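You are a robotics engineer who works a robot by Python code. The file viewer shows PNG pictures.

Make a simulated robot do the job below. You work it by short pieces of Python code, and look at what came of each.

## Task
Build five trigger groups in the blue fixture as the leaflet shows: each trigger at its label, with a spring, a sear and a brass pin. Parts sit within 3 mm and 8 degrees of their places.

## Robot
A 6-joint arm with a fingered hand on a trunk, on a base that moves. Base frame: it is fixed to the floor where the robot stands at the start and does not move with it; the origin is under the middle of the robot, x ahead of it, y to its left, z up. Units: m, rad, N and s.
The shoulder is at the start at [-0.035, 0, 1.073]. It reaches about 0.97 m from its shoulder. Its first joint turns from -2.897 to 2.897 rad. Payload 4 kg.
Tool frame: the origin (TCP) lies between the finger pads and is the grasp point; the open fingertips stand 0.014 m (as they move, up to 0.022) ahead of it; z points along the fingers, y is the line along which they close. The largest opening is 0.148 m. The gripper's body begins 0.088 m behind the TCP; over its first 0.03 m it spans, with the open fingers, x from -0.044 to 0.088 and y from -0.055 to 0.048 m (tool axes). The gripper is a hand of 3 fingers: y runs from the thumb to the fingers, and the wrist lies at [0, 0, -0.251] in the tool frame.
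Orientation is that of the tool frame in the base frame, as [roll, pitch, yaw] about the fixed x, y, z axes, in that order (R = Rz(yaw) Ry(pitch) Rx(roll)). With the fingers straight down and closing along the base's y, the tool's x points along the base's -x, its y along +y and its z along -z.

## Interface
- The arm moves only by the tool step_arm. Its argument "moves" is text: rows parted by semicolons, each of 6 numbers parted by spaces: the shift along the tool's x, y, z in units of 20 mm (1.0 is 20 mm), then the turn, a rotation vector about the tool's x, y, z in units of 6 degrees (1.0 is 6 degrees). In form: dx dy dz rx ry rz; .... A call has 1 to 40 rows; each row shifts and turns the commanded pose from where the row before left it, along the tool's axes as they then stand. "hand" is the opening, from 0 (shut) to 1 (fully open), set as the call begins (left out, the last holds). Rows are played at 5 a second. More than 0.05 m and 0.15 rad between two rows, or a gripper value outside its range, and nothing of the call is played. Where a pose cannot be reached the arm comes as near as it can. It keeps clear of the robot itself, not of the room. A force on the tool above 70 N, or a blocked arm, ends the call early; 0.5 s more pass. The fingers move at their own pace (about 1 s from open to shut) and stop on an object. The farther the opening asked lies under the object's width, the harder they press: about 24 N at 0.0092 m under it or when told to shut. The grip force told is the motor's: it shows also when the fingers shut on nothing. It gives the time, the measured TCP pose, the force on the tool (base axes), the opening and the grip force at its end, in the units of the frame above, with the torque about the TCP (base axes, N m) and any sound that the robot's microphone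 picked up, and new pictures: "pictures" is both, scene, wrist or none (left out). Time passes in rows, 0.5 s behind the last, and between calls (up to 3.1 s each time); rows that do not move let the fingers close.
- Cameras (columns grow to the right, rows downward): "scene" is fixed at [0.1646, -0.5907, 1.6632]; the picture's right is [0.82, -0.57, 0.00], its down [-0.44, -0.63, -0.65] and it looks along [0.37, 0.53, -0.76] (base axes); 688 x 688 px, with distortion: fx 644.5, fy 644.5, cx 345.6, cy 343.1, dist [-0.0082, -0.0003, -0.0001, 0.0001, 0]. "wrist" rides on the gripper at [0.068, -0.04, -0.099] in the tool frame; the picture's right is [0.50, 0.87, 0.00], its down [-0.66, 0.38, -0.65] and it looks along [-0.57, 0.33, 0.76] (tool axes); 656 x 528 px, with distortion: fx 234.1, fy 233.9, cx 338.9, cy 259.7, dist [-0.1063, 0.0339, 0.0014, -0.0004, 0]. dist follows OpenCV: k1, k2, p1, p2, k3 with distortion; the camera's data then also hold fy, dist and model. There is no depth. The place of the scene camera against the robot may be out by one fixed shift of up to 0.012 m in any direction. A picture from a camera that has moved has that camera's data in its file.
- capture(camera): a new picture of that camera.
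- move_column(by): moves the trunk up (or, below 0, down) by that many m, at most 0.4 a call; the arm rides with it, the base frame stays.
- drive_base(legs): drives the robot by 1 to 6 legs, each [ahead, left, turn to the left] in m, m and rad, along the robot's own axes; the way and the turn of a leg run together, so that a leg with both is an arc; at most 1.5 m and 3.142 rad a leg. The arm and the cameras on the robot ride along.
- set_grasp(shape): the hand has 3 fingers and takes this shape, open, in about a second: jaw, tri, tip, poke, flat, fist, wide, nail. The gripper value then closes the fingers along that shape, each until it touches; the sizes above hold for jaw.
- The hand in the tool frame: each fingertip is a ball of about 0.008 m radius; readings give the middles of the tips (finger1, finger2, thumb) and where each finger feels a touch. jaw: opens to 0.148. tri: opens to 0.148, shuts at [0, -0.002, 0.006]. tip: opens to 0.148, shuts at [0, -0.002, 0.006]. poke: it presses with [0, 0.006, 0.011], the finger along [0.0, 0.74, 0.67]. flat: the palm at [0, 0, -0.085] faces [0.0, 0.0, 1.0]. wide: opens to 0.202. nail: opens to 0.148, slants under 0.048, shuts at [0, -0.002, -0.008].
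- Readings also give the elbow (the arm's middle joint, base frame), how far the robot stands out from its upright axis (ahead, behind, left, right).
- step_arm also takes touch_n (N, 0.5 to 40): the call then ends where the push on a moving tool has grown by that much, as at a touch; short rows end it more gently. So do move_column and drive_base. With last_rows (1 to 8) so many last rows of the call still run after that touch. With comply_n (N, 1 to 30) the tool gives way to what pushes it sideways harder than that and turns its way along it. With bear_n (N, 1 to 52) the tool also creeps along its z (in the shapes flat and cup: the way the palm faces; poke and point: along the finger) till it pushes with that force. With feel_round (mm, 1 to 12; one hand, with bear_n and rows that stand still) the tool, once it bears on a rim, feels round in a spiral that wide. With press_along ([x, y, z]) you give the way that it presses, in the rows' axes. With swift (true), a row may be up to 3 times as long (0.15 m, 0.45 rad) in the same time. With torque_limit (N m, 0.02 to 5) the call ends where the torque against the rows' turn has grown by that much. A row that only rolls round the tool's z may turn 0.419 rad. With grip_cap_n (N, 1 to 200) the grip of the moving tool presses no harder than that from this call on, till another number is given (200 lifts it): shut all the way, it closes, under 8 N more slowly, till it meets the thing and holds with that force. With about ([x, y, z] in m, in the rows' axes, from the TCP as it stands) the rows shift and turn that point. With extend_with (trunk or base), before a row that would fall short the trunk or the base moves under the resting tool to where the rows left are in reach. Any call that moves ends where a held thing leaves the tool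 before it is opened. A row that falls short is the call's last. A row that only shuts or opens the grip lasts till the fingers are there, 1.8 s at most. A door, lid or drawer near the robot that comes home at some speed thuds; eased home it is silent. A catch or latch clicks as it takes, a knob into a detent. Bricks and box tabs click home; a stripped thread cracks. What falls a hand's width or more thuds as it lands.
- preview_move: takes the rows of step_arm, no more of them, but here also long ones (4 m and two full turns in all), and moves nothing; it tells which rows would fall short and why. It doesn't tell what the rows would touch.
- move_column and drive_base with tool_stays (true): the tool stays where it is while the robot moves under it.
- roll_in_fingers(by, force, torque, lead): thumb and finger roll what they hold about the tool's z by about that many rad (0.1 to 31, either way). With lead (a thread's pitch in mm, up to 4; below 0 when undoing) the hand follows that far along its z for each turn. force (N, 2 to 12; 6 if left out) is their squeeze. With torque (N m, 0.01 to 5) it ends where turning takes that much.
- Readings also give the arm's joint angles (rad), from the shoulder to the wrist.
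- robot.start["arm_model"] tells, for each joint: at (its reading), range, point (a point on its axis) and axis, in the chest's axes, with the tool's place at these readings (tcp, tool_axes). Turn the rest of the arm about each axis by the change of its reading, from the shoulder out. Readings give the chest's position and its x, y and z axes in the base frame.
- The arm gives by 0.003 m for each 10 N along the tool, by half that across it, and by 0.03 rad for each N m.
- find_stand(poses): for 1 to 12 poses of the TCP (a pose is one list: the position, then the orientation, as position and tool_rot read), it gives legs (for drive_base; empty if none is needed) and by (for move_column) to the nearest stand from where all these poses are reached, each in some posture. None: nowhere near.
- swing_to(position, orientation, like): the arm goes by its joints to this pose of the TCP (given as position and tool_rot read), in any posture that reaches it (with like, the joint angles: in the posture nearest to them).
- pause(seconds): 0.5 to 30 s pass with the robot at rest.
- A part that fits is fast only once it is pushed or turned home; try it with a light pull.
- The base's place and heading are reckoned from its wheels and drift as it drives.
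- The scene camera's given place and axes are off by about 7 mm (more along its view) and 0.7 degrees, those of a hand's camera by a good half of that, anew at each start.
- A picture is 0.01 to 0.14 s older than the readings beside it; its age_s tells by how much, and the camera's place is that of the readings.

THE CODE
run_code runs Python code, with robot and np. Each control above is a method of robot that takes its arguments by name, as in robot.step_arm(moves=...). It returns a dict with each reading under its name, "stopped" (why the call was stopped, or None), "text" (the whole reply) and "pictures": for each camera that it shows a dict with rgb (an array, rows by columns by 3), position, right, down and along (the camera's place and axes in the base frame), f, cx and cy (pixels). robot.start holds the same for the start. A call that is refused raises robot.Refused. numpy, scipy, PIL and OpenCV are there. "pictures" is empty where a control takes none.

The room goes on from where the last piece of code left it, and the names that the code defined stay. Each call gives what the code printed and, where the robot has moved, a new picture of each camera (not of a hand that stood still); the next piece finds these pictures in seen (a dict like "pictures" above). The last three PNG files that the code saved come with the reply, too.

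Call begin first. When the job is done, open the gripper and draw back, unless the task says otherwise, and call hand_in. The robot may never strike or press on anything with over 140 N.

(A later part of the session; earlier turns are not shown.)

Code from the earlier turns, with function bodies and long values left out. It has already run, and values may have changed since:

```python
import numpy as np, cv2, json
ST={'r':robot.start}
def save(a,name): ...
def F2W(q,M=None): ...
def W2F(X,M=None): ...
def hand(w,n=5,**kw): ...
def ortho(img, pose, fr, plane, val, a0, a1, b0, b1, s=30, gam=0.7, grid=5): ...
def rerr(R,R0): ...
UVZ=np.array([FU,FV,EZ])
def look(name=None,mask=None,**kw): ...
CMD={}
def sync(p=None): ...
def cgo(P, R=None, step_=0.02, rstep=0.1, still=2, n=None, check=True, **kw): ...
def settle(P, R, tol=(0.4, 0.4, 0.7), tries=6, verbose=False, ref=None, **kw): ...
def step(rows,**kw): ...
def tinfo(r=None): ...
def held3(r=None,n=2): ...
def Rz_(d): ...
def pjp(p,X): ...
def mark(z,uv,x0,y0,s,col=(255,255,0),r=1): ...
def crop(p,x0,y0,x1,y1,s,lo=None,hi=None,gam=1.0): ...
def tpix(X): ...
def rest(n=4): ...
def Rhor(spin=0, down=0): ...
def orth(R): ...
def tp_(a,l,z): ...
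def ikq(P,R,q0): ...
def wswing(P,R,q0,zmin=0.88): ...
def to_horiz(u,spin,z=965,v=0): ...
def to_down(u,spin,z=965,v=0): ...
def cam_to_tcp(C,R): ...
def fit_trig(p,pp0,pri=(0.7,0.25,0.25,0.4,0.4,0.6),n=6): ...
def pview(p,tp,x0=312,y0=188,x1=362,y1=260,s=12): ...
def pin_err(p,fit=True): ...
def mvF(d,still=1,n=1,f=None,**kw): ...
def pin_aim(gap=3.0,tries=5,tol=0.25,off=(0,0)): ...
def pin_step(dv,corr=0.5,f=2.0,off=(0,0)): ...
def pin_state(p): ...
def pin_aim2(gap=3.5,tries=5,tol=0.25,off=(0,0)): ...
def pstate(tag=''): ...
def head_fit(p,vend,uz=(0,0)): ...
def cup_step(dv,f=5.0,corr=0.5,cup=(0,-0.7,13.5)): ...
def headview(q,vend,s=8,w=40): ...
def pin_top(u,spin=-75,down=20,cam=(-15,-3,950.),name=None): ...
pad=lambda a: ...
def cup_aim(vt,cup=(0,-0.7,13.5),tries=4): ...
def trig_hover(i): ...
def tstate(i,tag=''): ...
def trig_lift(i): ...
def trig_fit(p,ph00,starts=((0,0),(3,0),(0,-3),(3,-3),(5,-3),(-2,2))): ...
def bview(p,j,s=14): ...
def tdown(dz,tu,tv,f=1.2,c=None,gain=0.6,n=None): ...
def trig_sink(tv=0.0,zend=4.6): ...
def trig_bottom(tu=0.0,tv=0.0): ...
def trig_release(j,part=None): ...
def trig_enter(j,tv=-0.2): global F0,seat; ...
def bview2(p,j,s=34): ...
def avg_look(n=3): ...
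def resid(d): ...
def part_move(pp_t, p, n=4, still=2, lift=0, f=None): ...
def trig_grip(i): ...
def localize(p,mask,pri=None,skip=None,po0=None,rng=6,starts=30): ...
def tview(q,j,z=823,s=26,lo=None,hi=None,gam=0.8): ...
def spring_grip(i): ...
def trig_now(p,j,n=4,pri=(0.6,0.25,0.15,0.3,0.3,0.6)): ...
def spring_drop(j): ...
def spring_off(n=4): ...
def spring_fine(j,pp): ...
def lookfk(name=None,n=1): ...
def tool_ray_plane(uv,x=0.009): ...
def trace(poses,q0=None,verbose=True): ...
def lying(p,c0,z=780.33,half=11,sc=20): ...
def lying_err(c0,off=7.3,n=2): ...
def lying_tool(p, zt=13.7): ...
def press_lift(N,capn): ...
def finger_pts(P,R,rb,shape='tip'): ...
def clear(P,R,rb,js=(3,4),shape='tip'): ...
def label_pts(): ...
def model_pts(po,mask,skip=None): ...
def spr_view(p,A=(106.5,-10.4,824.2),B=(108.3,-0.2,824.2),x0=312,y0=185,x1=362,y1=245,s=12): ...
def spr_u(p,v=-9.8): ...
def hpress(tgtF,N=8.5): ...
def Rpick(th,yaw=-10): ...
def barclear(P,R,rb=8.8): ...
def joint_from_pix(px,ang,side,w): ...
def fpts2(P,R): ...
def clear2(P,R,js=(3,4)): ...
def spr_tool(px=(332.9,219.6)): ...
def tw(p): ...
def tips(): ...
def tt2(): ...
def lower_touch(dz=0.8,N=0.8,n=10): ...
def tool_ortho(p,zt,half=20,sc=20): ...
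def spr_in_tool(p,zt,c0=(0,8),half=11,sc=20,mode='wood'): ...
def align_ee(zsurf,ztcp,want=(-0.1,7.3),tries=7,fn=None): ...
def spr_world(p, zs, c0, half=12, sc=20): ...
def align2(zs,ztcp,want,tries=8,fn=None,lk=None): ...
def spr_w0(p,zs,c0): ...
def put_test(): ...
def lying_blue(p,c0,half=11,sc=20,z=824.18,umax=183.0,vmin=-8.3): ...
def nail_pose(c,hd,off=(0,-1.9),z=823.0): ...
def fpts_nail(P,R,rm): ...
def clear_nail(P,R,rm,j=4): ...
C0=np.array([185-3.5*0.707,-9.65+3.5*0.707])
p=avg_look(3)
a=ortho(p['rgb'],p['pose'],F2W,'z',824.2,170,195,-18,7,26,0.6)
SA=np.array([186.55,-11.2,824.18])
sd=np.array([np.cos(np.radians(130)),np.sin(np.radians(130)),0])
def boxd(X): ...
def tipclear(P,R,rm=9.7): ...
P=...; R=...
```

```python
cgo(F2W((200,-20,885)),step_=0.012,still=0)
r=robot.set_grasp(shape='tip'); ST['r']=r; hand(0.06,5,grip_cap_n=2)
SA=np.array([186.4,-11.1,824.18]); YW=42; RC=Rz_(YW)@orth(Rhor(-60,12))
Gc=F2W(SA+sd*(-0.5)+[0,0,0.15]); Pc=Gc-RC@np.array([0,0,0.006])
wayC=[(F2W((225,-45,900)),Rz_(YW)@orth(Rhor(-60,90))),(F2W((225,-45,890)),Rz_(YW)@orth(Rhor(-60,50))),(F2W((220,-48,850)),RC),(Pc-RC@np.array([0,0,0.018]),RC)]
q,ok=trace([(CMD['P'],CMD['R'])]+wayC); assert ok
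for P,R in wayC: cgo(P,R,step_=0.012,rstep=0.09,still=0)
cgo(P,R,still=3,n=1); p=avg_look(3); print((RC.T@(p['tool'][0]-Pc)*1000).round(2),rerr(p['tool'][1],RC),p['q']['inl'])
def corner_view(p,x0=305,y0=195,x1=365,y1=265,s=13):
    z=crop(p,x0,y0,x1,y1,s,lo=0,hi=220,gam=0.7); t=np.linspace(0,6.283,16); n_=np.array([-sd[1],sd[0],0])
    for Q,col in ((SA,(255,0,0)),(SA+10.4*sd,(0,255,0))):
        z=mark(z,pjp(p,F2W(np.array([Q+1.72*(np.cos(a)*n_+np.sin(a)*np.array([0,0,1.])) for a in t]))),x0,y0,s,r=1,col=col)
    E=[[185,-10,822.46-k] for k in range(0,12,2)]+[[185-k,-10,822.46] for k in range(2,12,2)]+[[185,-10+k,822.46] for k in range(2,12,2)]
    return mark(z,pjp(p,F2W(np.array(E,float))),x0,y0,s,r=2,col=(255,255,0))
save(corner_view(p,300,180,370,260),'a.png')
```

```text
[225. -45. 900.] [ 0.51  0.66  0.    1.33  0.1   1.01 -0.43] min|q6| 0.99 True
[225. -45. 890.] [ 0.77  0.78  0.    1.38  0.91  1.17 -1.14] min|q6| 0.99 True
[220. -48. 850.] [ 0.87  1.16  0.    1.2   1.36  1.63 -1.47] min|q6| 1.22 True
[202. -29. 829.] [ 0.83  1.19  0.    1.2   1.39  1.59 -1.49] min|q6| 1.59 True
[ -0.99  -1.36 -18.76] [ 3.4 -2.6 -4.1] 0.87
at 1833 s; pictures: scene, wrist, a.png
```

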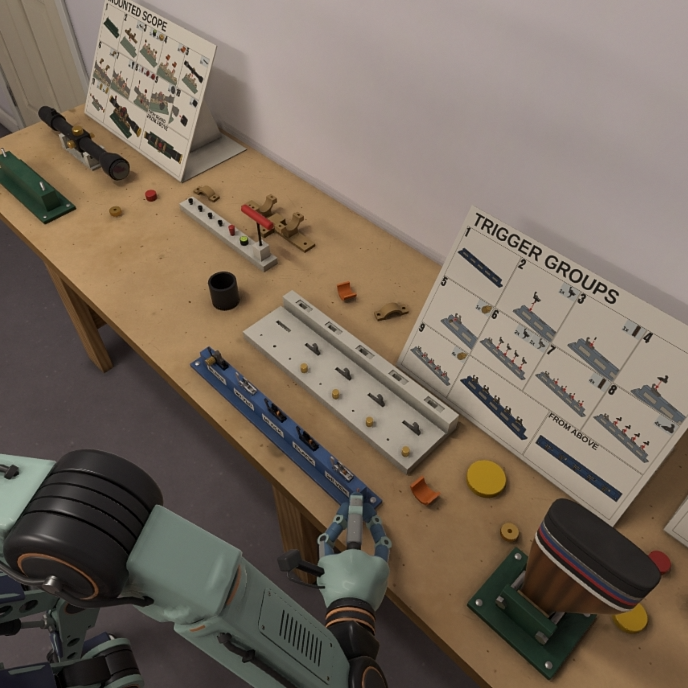

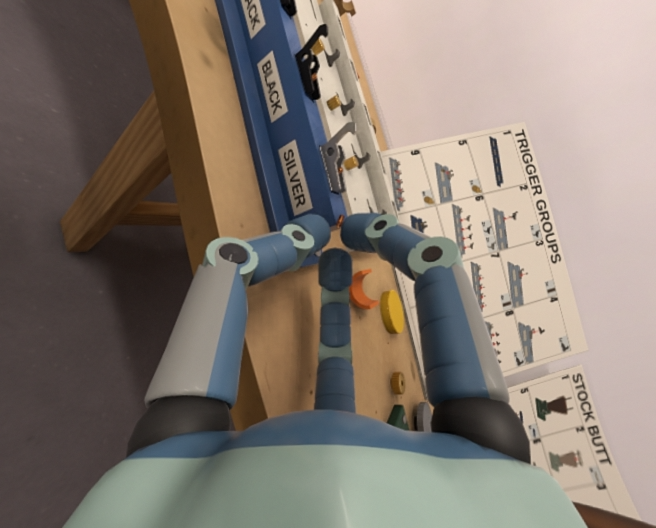

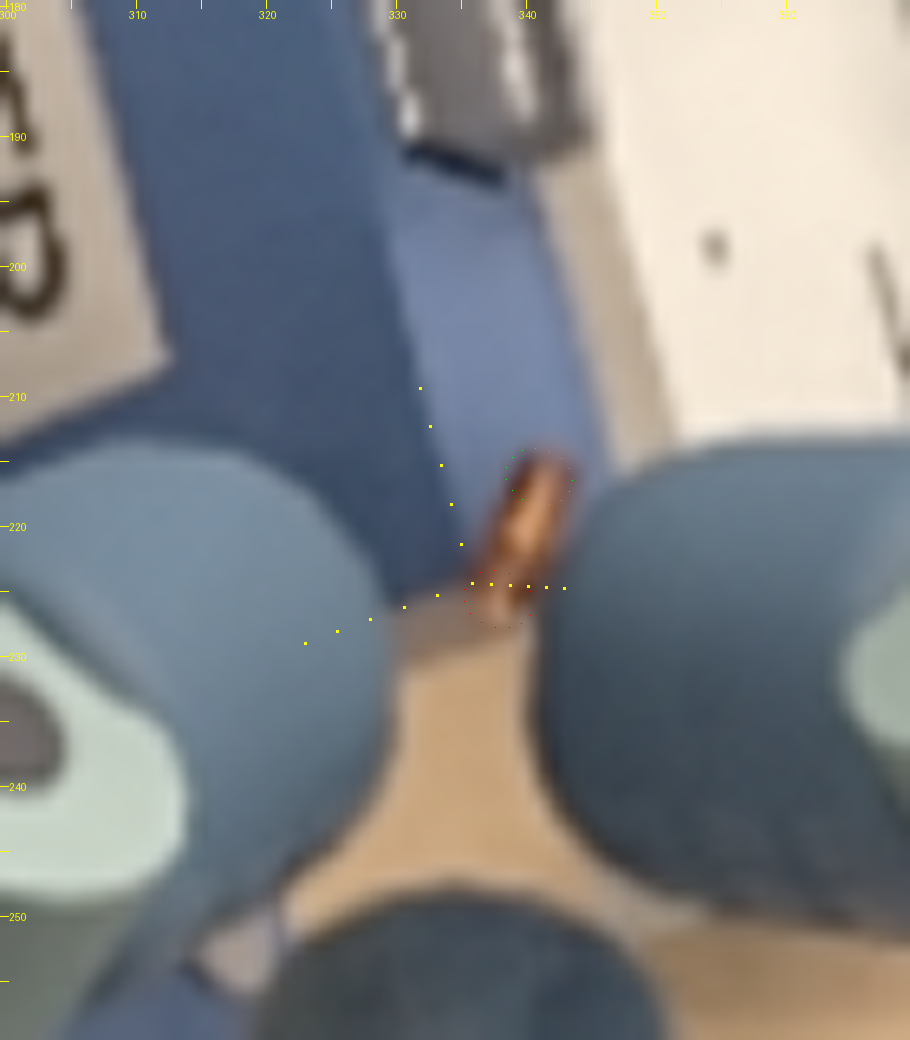

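```python
print(tpix(np.array([[0,0,0.006]])).round(1),spring_off().round(2),tips().tolist())
sync(p); CMD['R']=RC.copy()
p,e=settle(Pc-RC@np.array([0,0,0.007]),RC,tol=(0.5,0.5,0.5),step_=0.004,tries=6,verbose=True)
for k in range(12):
    p=look(); et=RC.T@(Pc-p['tool'][0])*1000
    if et[2]<0.5 and np.abs(et[:2]).max()<0.45: break
    g=np.r_[et[:2]*0.55*(np.abs(et[:2])>0.2),min(1.6,et[2]*0.7)]
    if np.abs(et[:2]).max()>1.0: g[2]=0
    mvF(UVZ@RC@g,n=1,still=1); fo=rest(2); p=look(); print(fo,(RC.T@(Pc-p['tool'][0])*1000).round(2),tt2())
    if np.linalg.norm(fo)>1.0 or tt2(): break
p=avg_look(3); print((RC.T@(Pc-p['tool'][0])*1000).round(2)); save(corner_view(p,310,205,360,260,18),'a.png')
```

```text
tips [0.4  0.83] touch [0.4  0.83]
[[334.9 244.6]] [0.4  0.83 0.  ] [[7.3, 3.7, 7.0], [-6.7, 3.7, 5.9], [-0.4, -5.8, 5.6]]
  e [ 0.4  -0.19 -0.61] [ 3.4 -2.3 -2.9] 0.88 [-0.06, 0.12, 0.06]
  e [1.   0.54 0.52] [ 3.4 -2.7 -3.1] 0.87 [0.33, -0.19, -0.04]
  e [-0.36  0.77 -0.71] [ 2.9 -1.2 -1.7] 0.87 [-0.29, -0.27, 0.03]
  e [ 0.61 -0.51  0.81] [ 2.7 -2.7 -3.7] 0.86 [0.25, -0.02, 0.2]
  e [-0.01  0.15 -0.12] [ 2.3 -2.8 -3.2] 0.84 [-0.02, 0.02, 0.28]
[-0.01 -0.23  0.13] [-0.16  0.57  4.65] None
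[-0.09 -0.79  0.05] [-0.23 -0.15  3.47] None
[ 1.38 -2.87 -0.02] [-0.45 -0.02  3.  ] None
[-0.45 -0.03  3.04]
at 1843 s; pictures: scene, wrist, a.png
```

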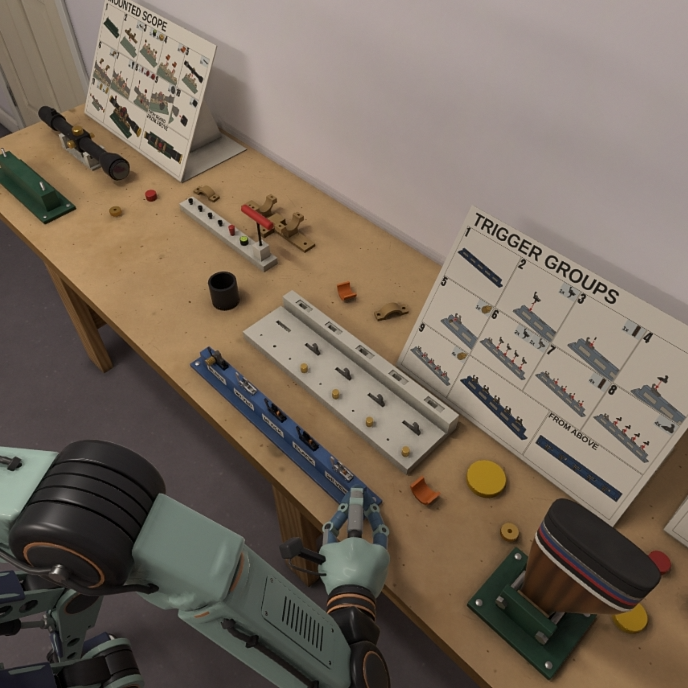

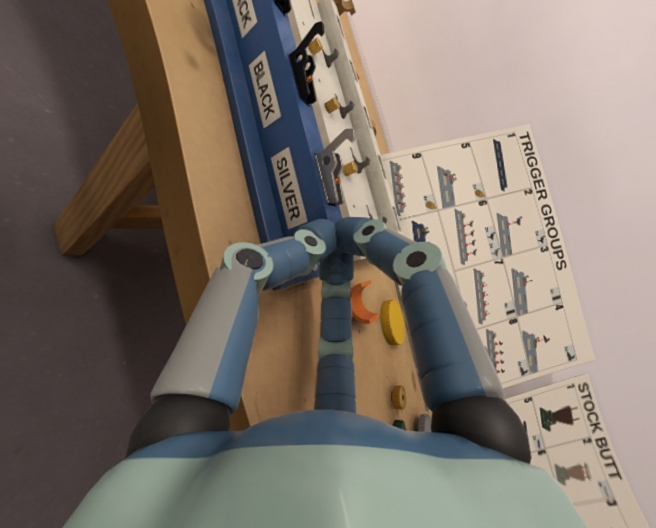

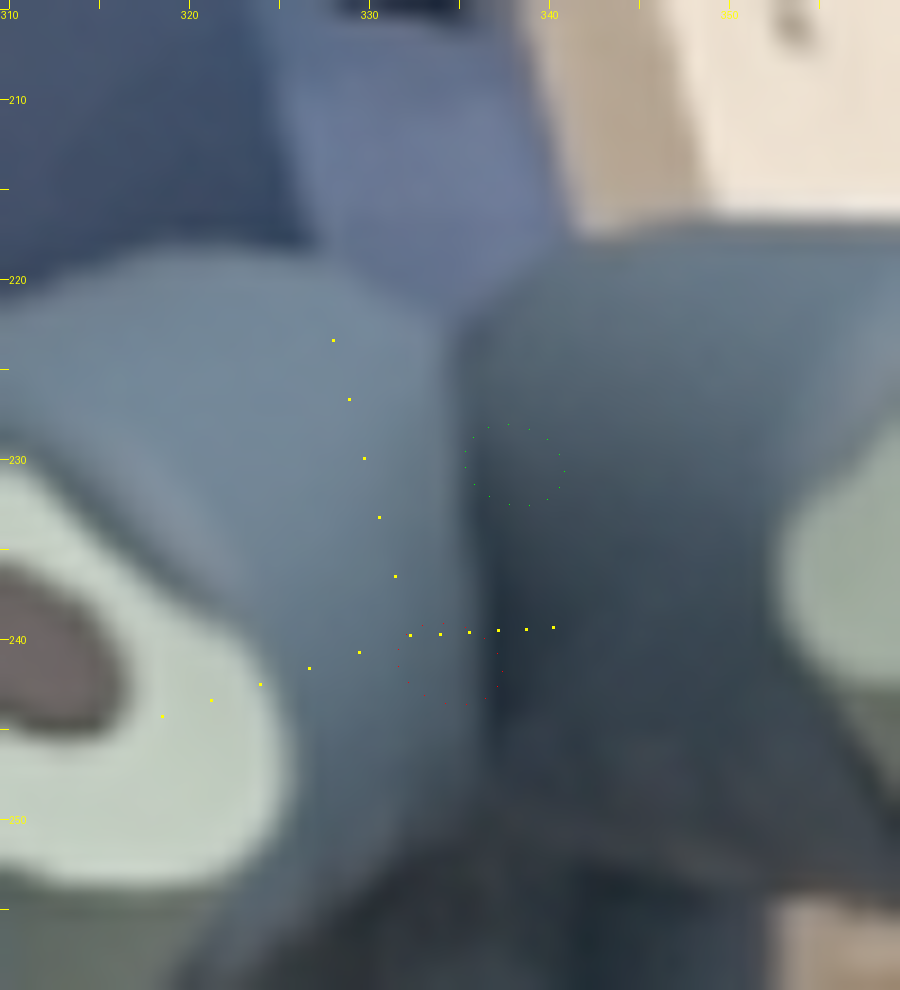

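```python
mvF(UVZ@RC@np.array([0,0,-12.]),n=4,still=1); hand(0.09,4); p=avg_look(3); print((RC.T@(Pc-p['tool'][0])*1000).round(2))
save(corner_view(p,305,195,365,255,16),'a.png')
save(ortho(p['rgb'],p['pose'],F2W,'z',824.2,170,195,-18,7,26,0.6),'b.png')
```

```text
[-0.58 -0.73 12.97]
at 1846 s; pictures: scene, wrist, a.png, b.png
```

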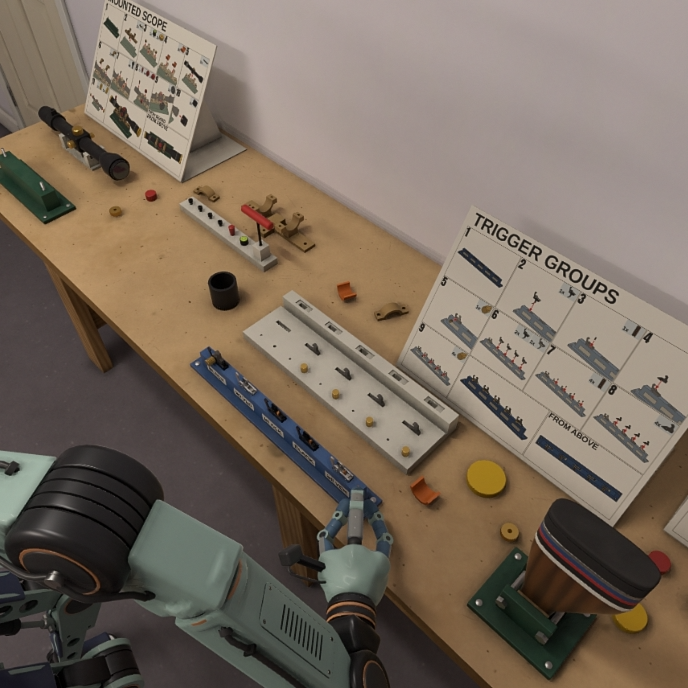

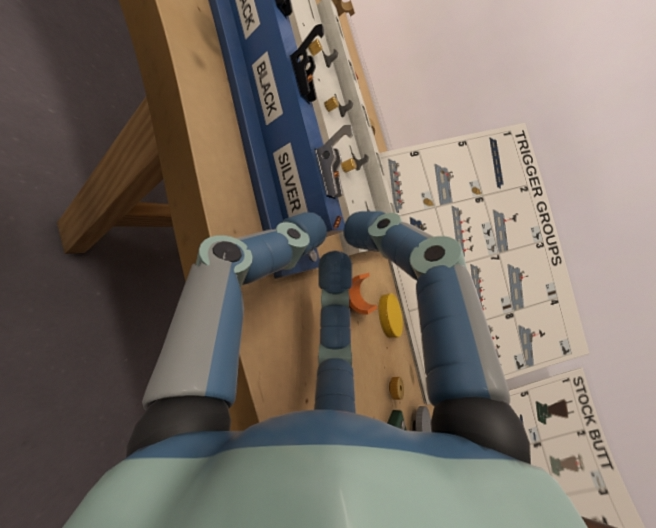

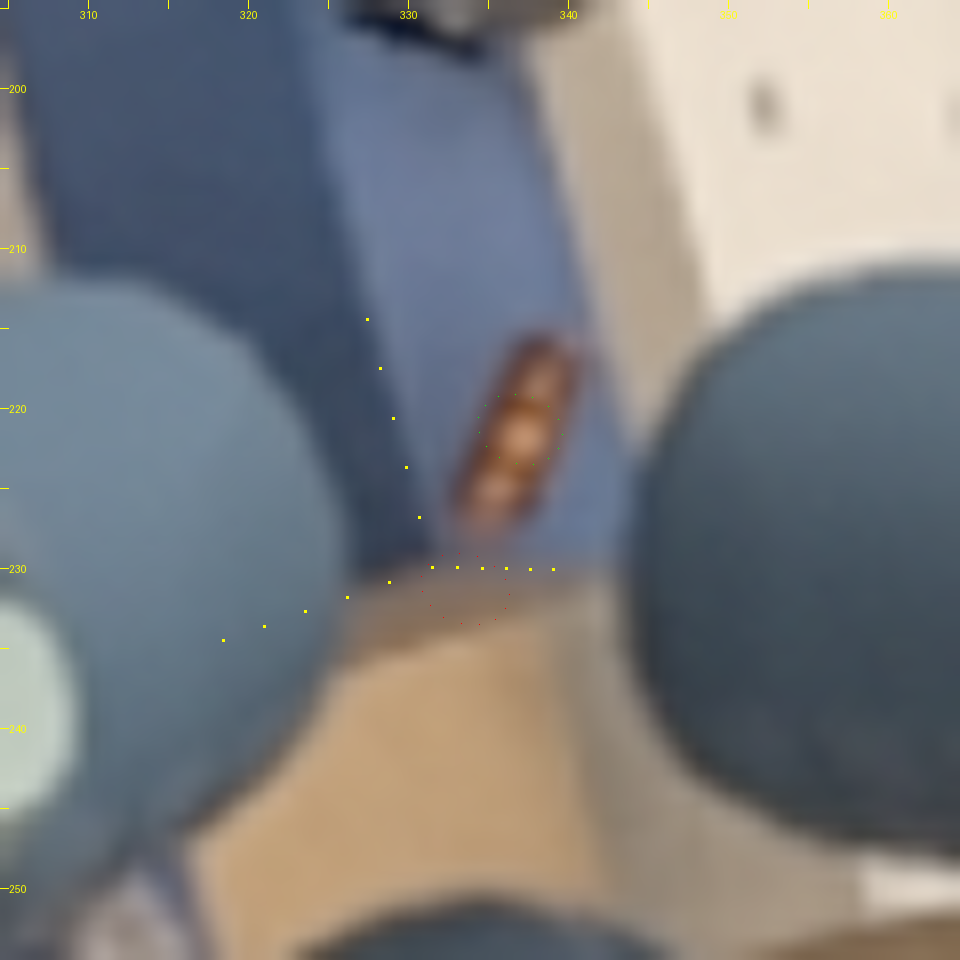

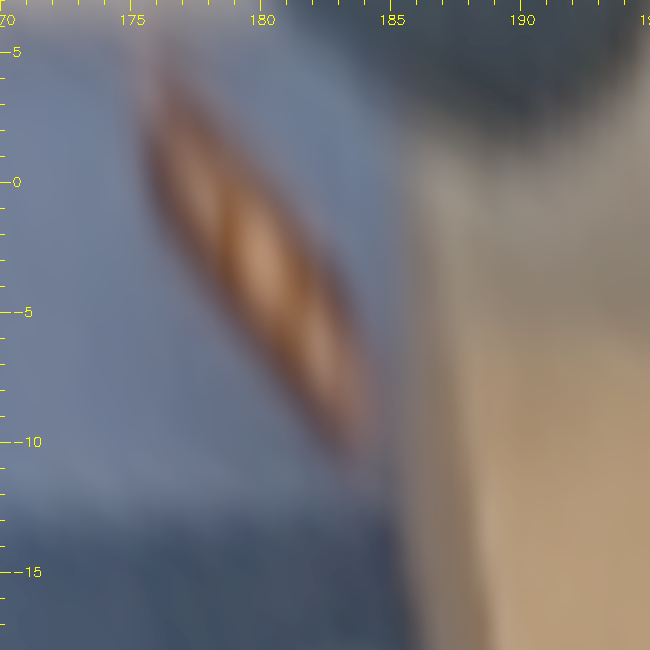

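```python
for P,R in wayC[::-1][1:]: cgo(P,R,step_=0.012,rstep=0.1,still=0)
r=robot.set_grasp(shape='nail'); ST['r']=r; hand(0.16,5)
c=np.array([180.0,-3.2]); hd=130; P,R=nail_pose(c,hd,off=(0.4,-1.8),z=845)
cgo(P+[0,0,0.03],R,step_=0.012,rstep=0.12,still=0); cgo(P,R,step_=0.01,still=2); p=sync(); CMD['R']=R.copy()
P,R=nail_pose(c,hd,off=(0.4,-1.8),z=832); p,e=settle(P,R,tol=(0.7,0.7,1.0),step_=0.004,tries=3); p=avg_look(3)
c,ang,img=lying_blue(p,(179,-3),half=12,sc=26,umax=183.4,vmin=-8.4); print(c.round(2),round(ang,1),W2F(p['tool'][0]).round(2)); save(img,'a.png')
```

```text
[180.18  -2.97] 127.0 [182.01  -2.25 832.17]
at 1860 s; pictures: scene, wrist, a.png
```

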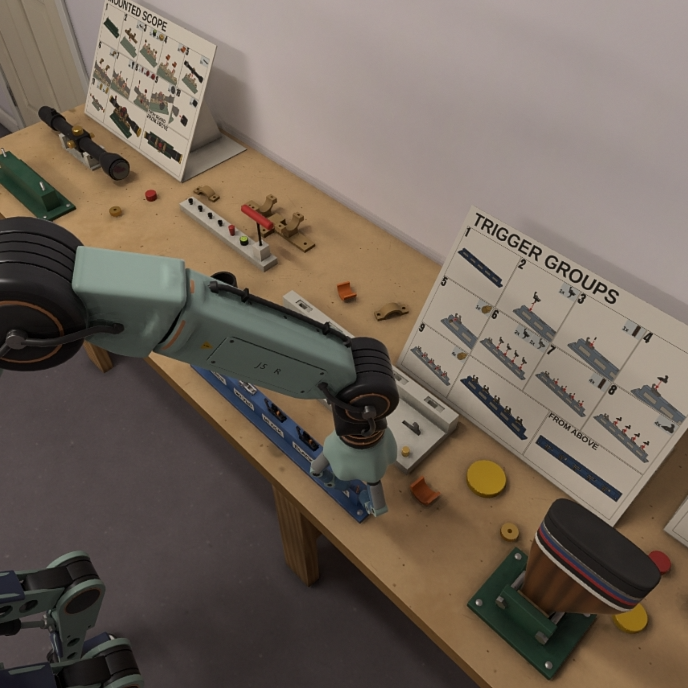

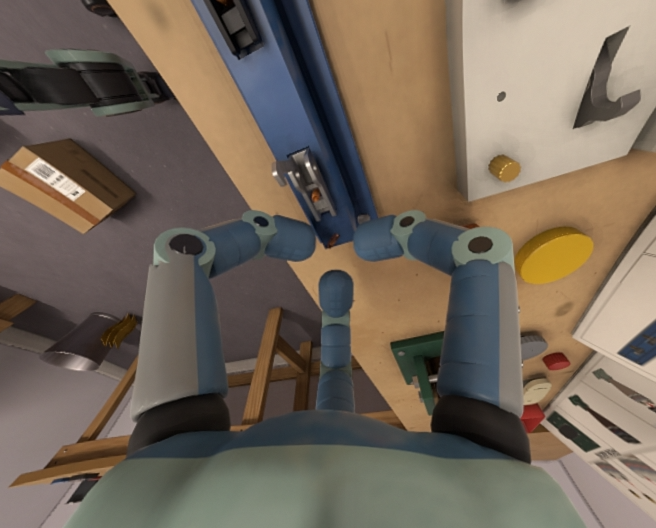

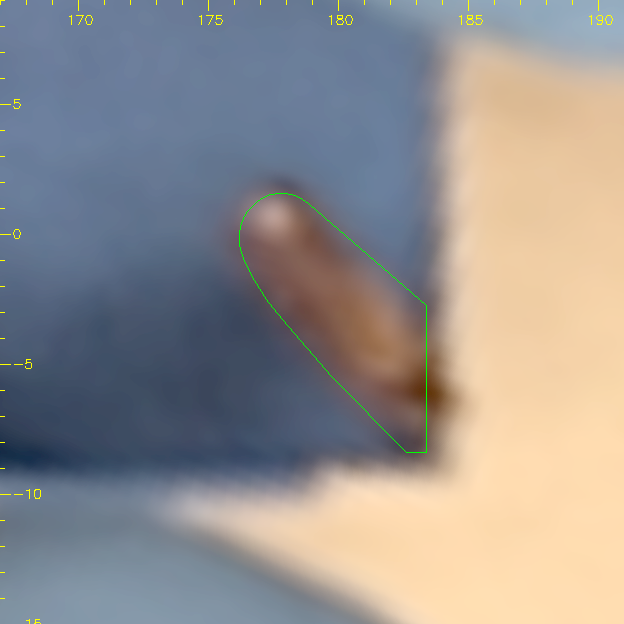

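```python
c=np.array([180.25,-3.1]); hand(0.075,3); P,R=nail_pose(c,hd,off=(0.3,-1.8),z=825.5)
p,e=settle(P,R,tol=(0.5,0.5,0.9),step_=0.003,tries=6); print(e.round(2))
for k in range(9):
    p=look(); e=W2F(P)-W2F(p['tool'][0]); g=np.clip(e,-1,1)*0.55*(np.abs(e)>0.25); g[2]=-0.7
    mvF(g,n=1,still=1); fo=rest(2); p=look(); print(fo,W2F(p['tool'][0]).round(2),tt2())
    if fo[2]>0.7: break
e=W2F(P)-W2F(p['tool'][0]); print('tool err',(R.T@(e@UVZ)).round(2))
p=avg_look(2); z=crop(p,305,225,365,285,12,gam=0.7); z=mark(z,np.array([[335.5,244.5],[327.5,257.5]]),305,225,12,r=3,col=(0,255,0)); save(z,'a.png')
```

```text
[0.2  0.76 0.24]
[-0.25  0.2   0.14] [181.98  -1.47 824.71] None
[ 0.55 -0.02  0.09] [182.24  -2.81 824.62] None
[-0.12 -0.28  0.37] [182.19  -2.94 823.63] None
[-0.25 -0.46  1.97] [182.03  -3.07 823.22] [[12.0, 7.6, 0.2], None, [0.9, -11.4, 0.5]]
tool err [ 0.82  0.42 -2.28]
at 1871 s; pictures: scene, wrist, a.png
```

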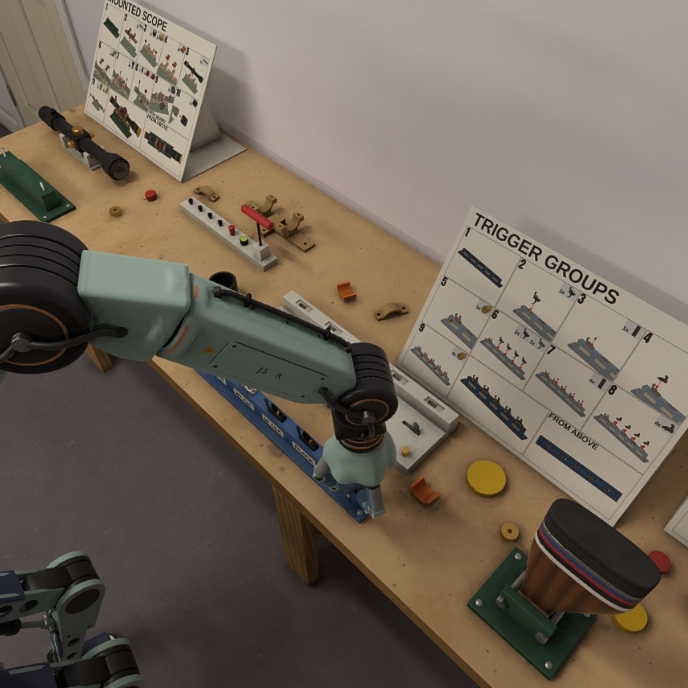

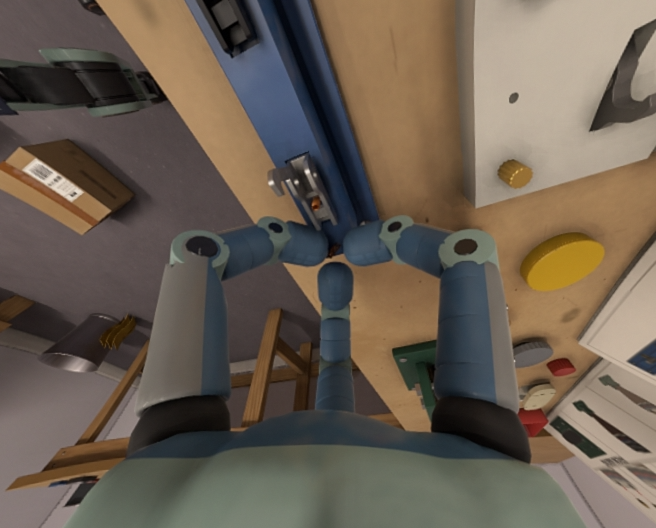

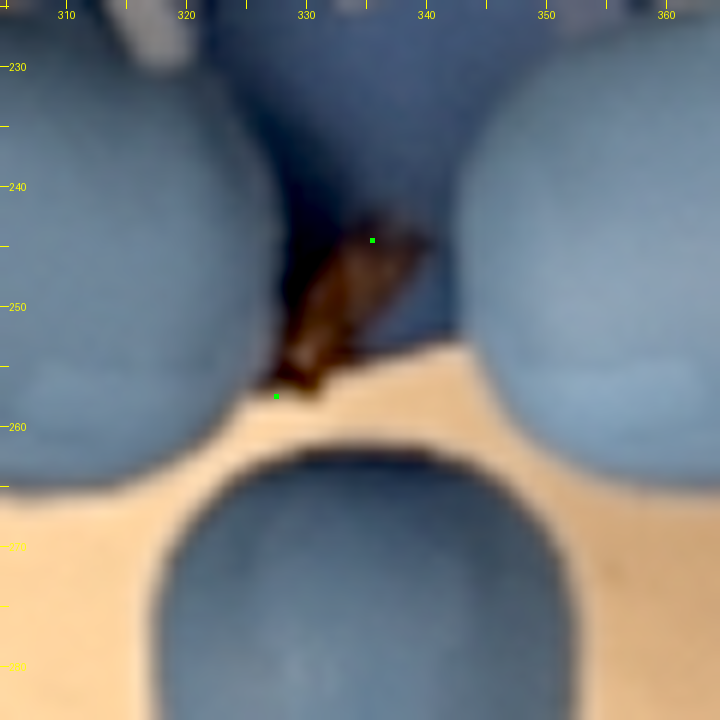

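```python
r=step([[0]*6]*5,hand=0.0,grip_cap_n=5,bear_n=2.5); print(r['stopped'],tinfo()[:44],tt2(),r.get('mean force')); p=look(); CMD['P']=p['tool'][0].copy(); print(W2F(p['tool'][0]).round(2))
mvF((0,0,2.0),n=2,still=1,grip_cap_n=3); print(tinfo()[:44],tt2())
T_=[]
for k in range(3):
    hand(0.0,1); print(tt2())
    if held3(n=3): T_.append(tt2())
print(np.mean(T_,0).round(2))
```

```text
None t 1872.6 r [9.  9.3 8.4] w 2.9 gf 5.1 touch  [[4.9, 0.1, -1.9], [-6.5, -1.0, -2.0], [-0.8, -2.9, -3.6]] [0.1, -2.44, 2.18]
[182.41  -2.5  822.92]
t 1873.5 r [ 8.6 10.7  8.4] w 2.1 gf 3.3 tou [[4.1, -1.0, -3.3], [-6.7, -0.9, -0.8], [-2.3, -2.9, -1.4]]
[[3.8, -0.9, -3.2], [-7.4, -0.8, -1.7], [-1.8, -3.7, -2.5]]
[[3.4, -0.6, -2.9], [-6.5, -0.9, -0.9], [-2.3, -3.1, -2.1]]
[[4.5, -0.9, -3.1], [-7.4, -1.0, -0.7], [-2.3, -3.3, -1.6]]
[[ 3.9  -0.8  -3.07]
 [-7.1  -0.9  -1.1 ]
 [-2.13 -3.37 -2.07]]
at 1874 s; pictures: scene, wrist
```

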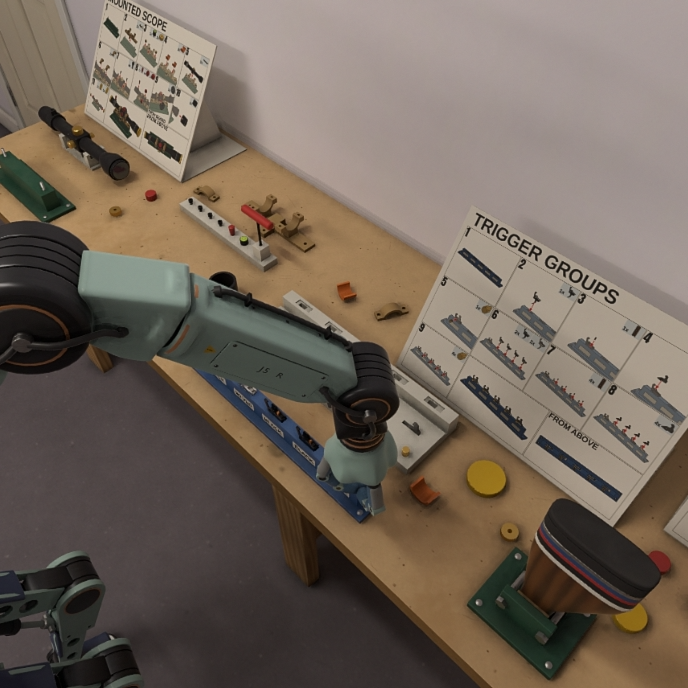

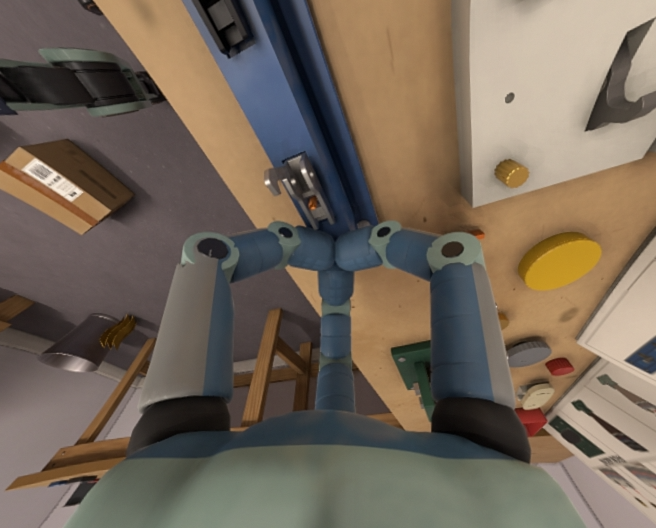

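```python
C0=np.array([183.0,-7.2]); P,R=nail_pose(C0,134,off=(-1.6,-2.3),z=824.6); print(W2F(P).round(2))
p,e=settle(P,R,tol=(0.5,0.5,1.0),step_=0.003,tries=4,verbose=True); print(tinfo()[:44],tt2())
for k in range(8):
    p=look(); e=W2F(P)-W2F(p['tool'][0]); g=np.clip(e,-1,1)*0.55*(np.abs(e)>0.2); g[2]=-0.7; z=W2F(p['tool'][0])[2]
    if z<823.8 and np.abs(e[:2]).max()<0.45: break
    if z<823.8: g[2]=0.2
    mvF(g,n=1,still=1); fo=ST['r']['force']; p=look(); print(fo,W2F(p['tool'][0]).round(2),tinfo()[8:40],tt2())
print(rest(2),tt2(),e.round(2))
```

```text
[183.54  -4.45 824.6 ]
  e [-0.73  0.99 -0.31] [ 5.3 -2.9 -3.2] 0.88 [-0.33, 0.46, -0.29]
  e [ 0.08 -0.12 -0.23] [ 6.  -2.3 -5.1] 0.9 [0.11, -0.62, 0.12]
t 1875.8 r [8.6 9.5 8.4] w 1.9 gf 3.2 touch  [[3.6, -1.0, -3.3], [-7.1, -0.6, -0.5], [-2.1, -3.1, -2.7]]
[0.1, -0.4, -0.4] [183.61  -4.58 823.61]  r [6.9 9.5 9.4] w 2.3 gf 3.0 to [[4.1, -1.3, -3.3], [-6.2, -1.2, -2.1], [-1.6, -4.3, -2.3]]
[ 0.35 -0.15  0.36] [[3.7, -1.2, -3.4], [-6.2, -1.4, -1.4], [-2.0, -4.1, -2.2]] [-0.06  0.13  0.98]
at 1877 s; pictures: scene, wrist
```

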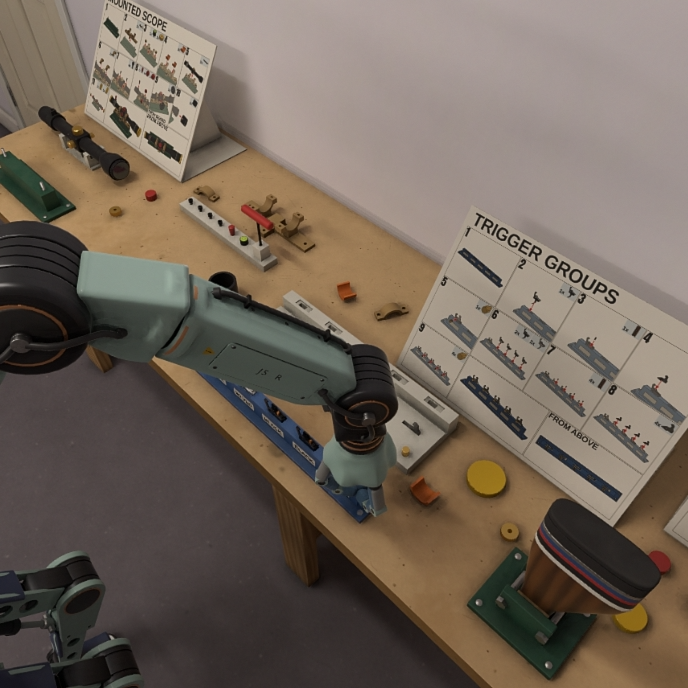

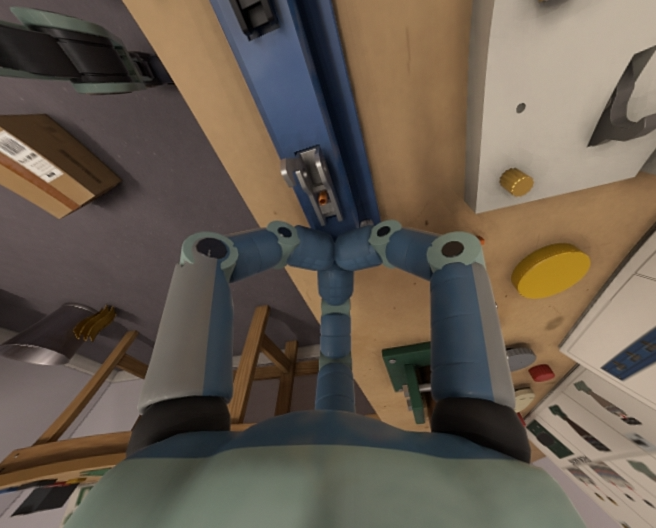

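```python
hand(0.0,2,grip_cap_n=1.5); print(tinfo()[8:44],tt2())
hand(0.03,3); print(tinfo()[8:44],tt2()); hand(0.06,2); hand(0.13,3); p=avg_look(3); print(W2F(p['tool'][0]).round(2),tt2())
a=ortho(p['rgb'],p['pose'],F2W,'z',824.2,170,195,-18,7,24,0.6)
if ST['r']['stopped']: sync()
mvF((0,0,8),n=3,still=0); mvF((0,0,8),n=2,still=2); hand(0.22,2); p=avg_look(3)
b=ortho(p['rgb'],p['pose'],F2W,'z',824.2,170,195,-18,7,24,0.6); save(np.hstack([a,b]),'a.png')
```

```text
r [9.1 9.6 9.4] w 3.0 gf 1.7 touch  [[4.4, -1.4, -3.0], [-5.6, -1.3, -0.6], [-1.5, -2.8, -3.0]]
 r [ 9.9 10.7 10.4] w 4.1 gf 0.0 tou None
[183.51  -4.57 823.4 ] None
at 1883 s; pictures: scene, wrist, a.png
```

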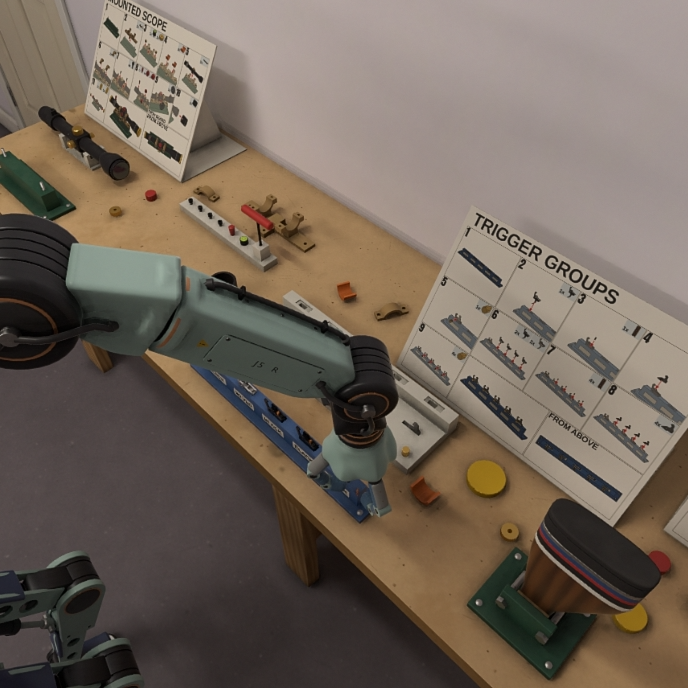

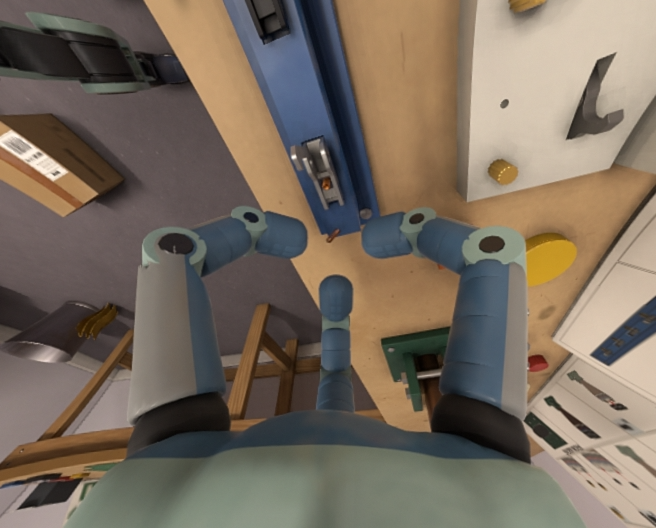

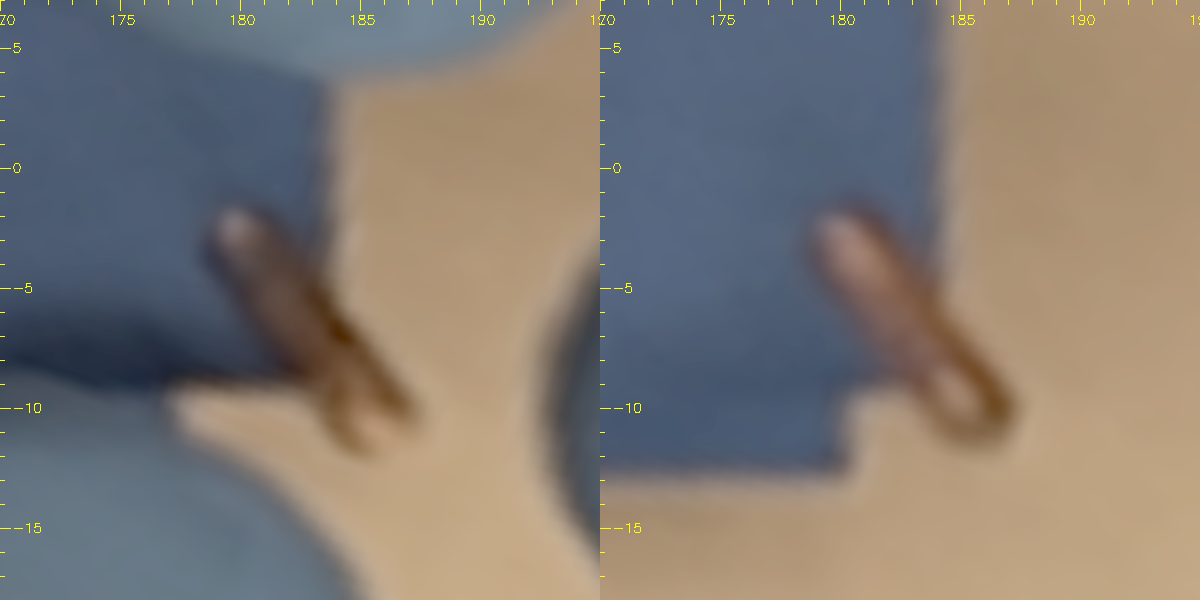

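```python
cgo(F2W((200,-20,885)),step_=0.012,still=0)
r=robot.set_grasp(shape='tip'); ST['r']=r; hand(0.06,5,grip_cap_n=2)
SA=np.array([186.2,-10.95,824.18]); sd=np.array([np.cos(np.radians(127.7)),np.sin(np.radians(127.7)),0]); YW=42; RC=Rz_(YW)@orth(Rhor(-60,13))
for dep in (-0.6,-1.0):
    Gc=F2W(SA+sd*dep+[0,0,0.15]); Pc=Gc-RC@np.array([0,0,0.006]); print(dep,tipclear(Pc,RC))
Gc=F2W(SA+sd*(-0.8)+[0,0,0.15]); Pc=Gc-RC@np.array([0,0,0.006])
wayC=[(F2W((225,-45,900)),Rz_(YW)@orth(Rhor(-60,90))),(F2W((225,-45,890)),Rz_(YW)@orth(Rhor(-60,50))),(F2W((220,-48,850)),RC),(Pc-RC@np.array([0,0,0.018]),RC)]
for P,R in wayC: cgo(P,R,step_=0.012,rstep=0.09,still=0)
cgo(P,R,still=3,n=1); p=sync(); CMD['R']=RC.copy()
p,e=settle(Pc-RC@np.array([0,0,0.008]),RC,tol=(0.55,0.55,0.55),step_=0.004,tries=6,verbose=True); print(tinfo())
p=avg_look(3); print((RC.T@(Pc-p['tool'][0])*1000).round(2)); save(corner_view(p,310,205,360,260,18),'a.png')
```

```text
-0.6 [(3.3, 7.8), (0.5, 0.3), (-0.1, 1.3)]
-1.0 [(3.3, 7.8), (0.8, 0.6), (0.2, 1.6)]
  e [ 1.17 -0.45  0.42] [ 2.4 -3.5 -2.9] 0.88 [0.32, -0.01, -0.14]
  e [ 0.1  -0.55 -0.25] [ 1.2 -3.2 -1.8] 0.84 [-0.16, 0.32, -0.05]
  e [ 0.11 -0.61 -0.25] [ 1.1 -3.3 -1.8] 0.84 [-0.26, -0.37, -0.56]
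  e [-0.85  0.29 -0.45] [ 2.1 -3.6 -2.3] 0.87 [0.12, -0.54, -0.1]
  e [ 0.49 -0.3  -0.28] [ 8.   2.9 -2.6] 0.87 [-0.05, 0.53, 0.39]
t 1900.8 r [12.8 12.9 12.8] w 9.6 gf 0.1 touch None
[0.42 0.07 8.45]
at 1901 s; pictures: scene, wrist, a.png
```

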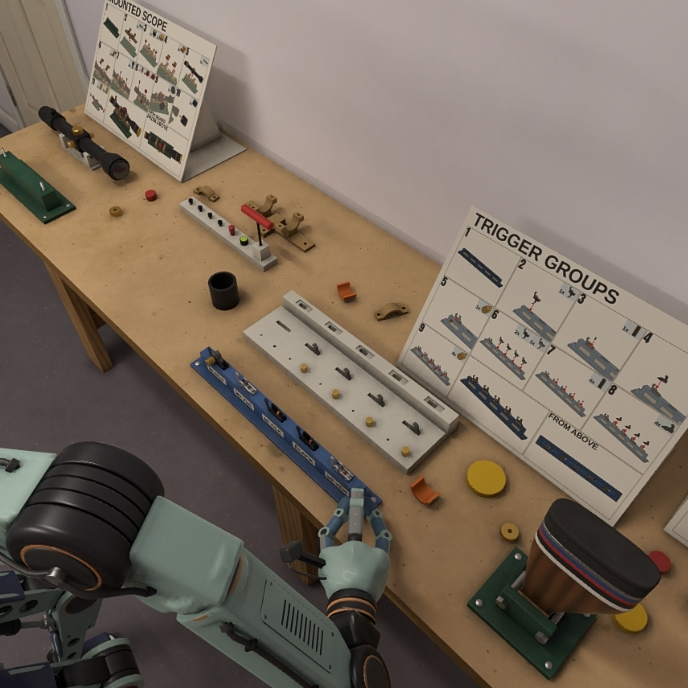

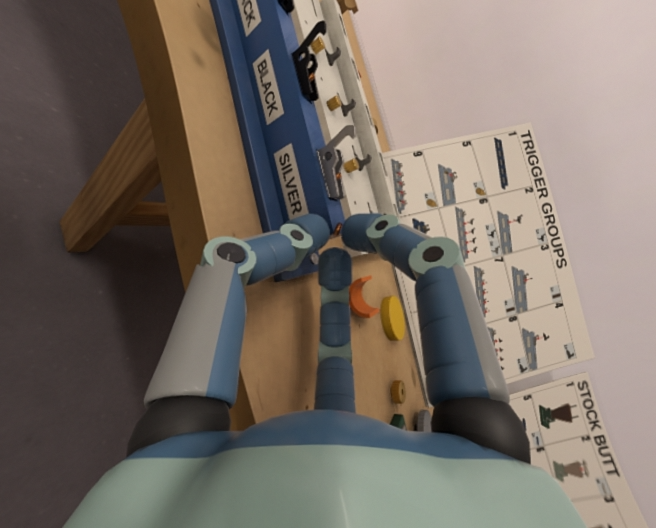

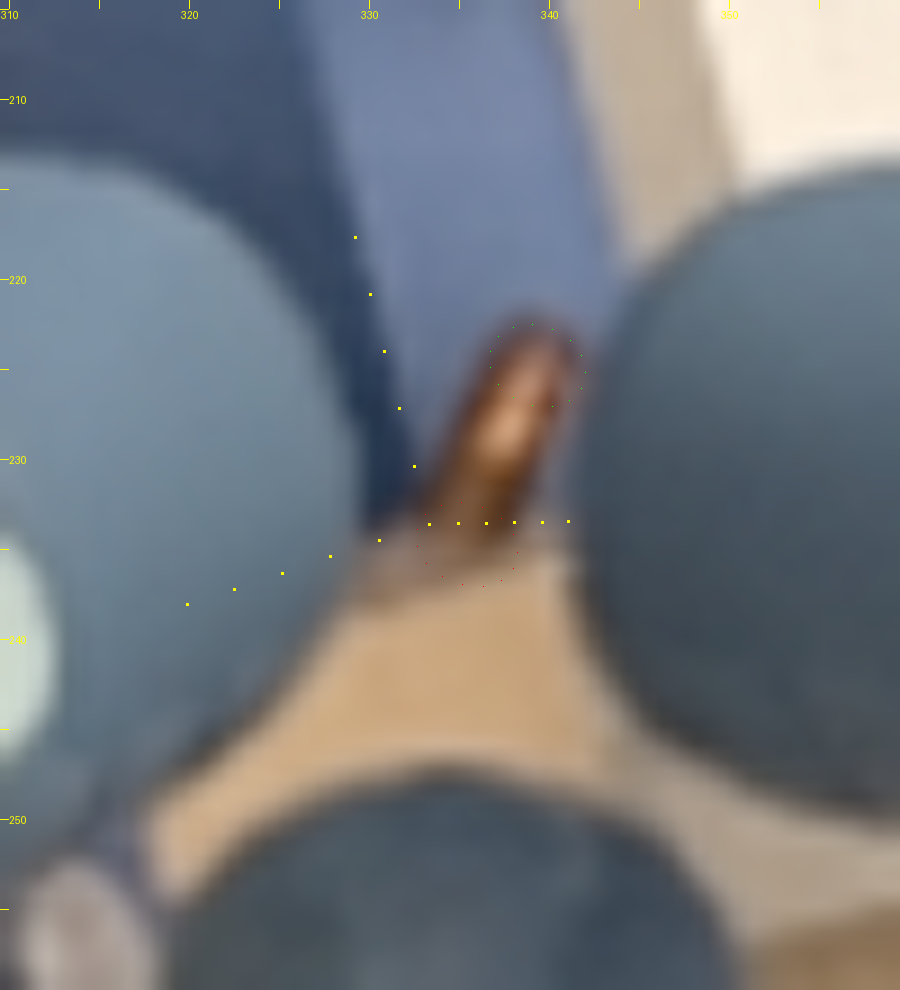

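```python
for k in range(14):
    p=avg_look(2); et=RC.T@(Pc-p['tool'][0])*1000
    if abs(et[2])<0.5 and np.abs(et[:2]).max()<0.42: break
    g=np.r_[et[:2]*0.55*(np.abs(et[:2])>0.2),min(2.0,et[2]*0.6)]
    if np.abs(et[:2]).max()>1.2: g[2]=0
    mvF(UVZ@RC@g,n=1,still=1); fo=rest(2); p=look(); print(fo,(RC.T@(Pc-p['tool'][0])*1000).round(2),tt2())
    if np.linalg.norm(fo)>1.0 or tt2(): break
p=avg_look(3); print((RC.T@(Pc-p['tool'][0])*1000).round(2),tinfo()); save(corner_view(p,310,210,360,265,18),'a.png')
```

```text
[-0.09  0.11 -0.06] [-0.19 -0.19  6.57] None
[0.18 0.09 0.04] [0.4  0.12 3.86] None
[ 0.04 -0.12  0.18] [-0.01 -0.07  2.06] None
[ 0.27 -0.36 -0.19] [-0.3  -0.23  0.05] None
[-0.3  -0.23  0.05] t 1905.6 r [12.8 12.9 12.8] w 9.6 gf 0.1 touch None
at 1906 s; pictures: scene, wrist, a.png
```

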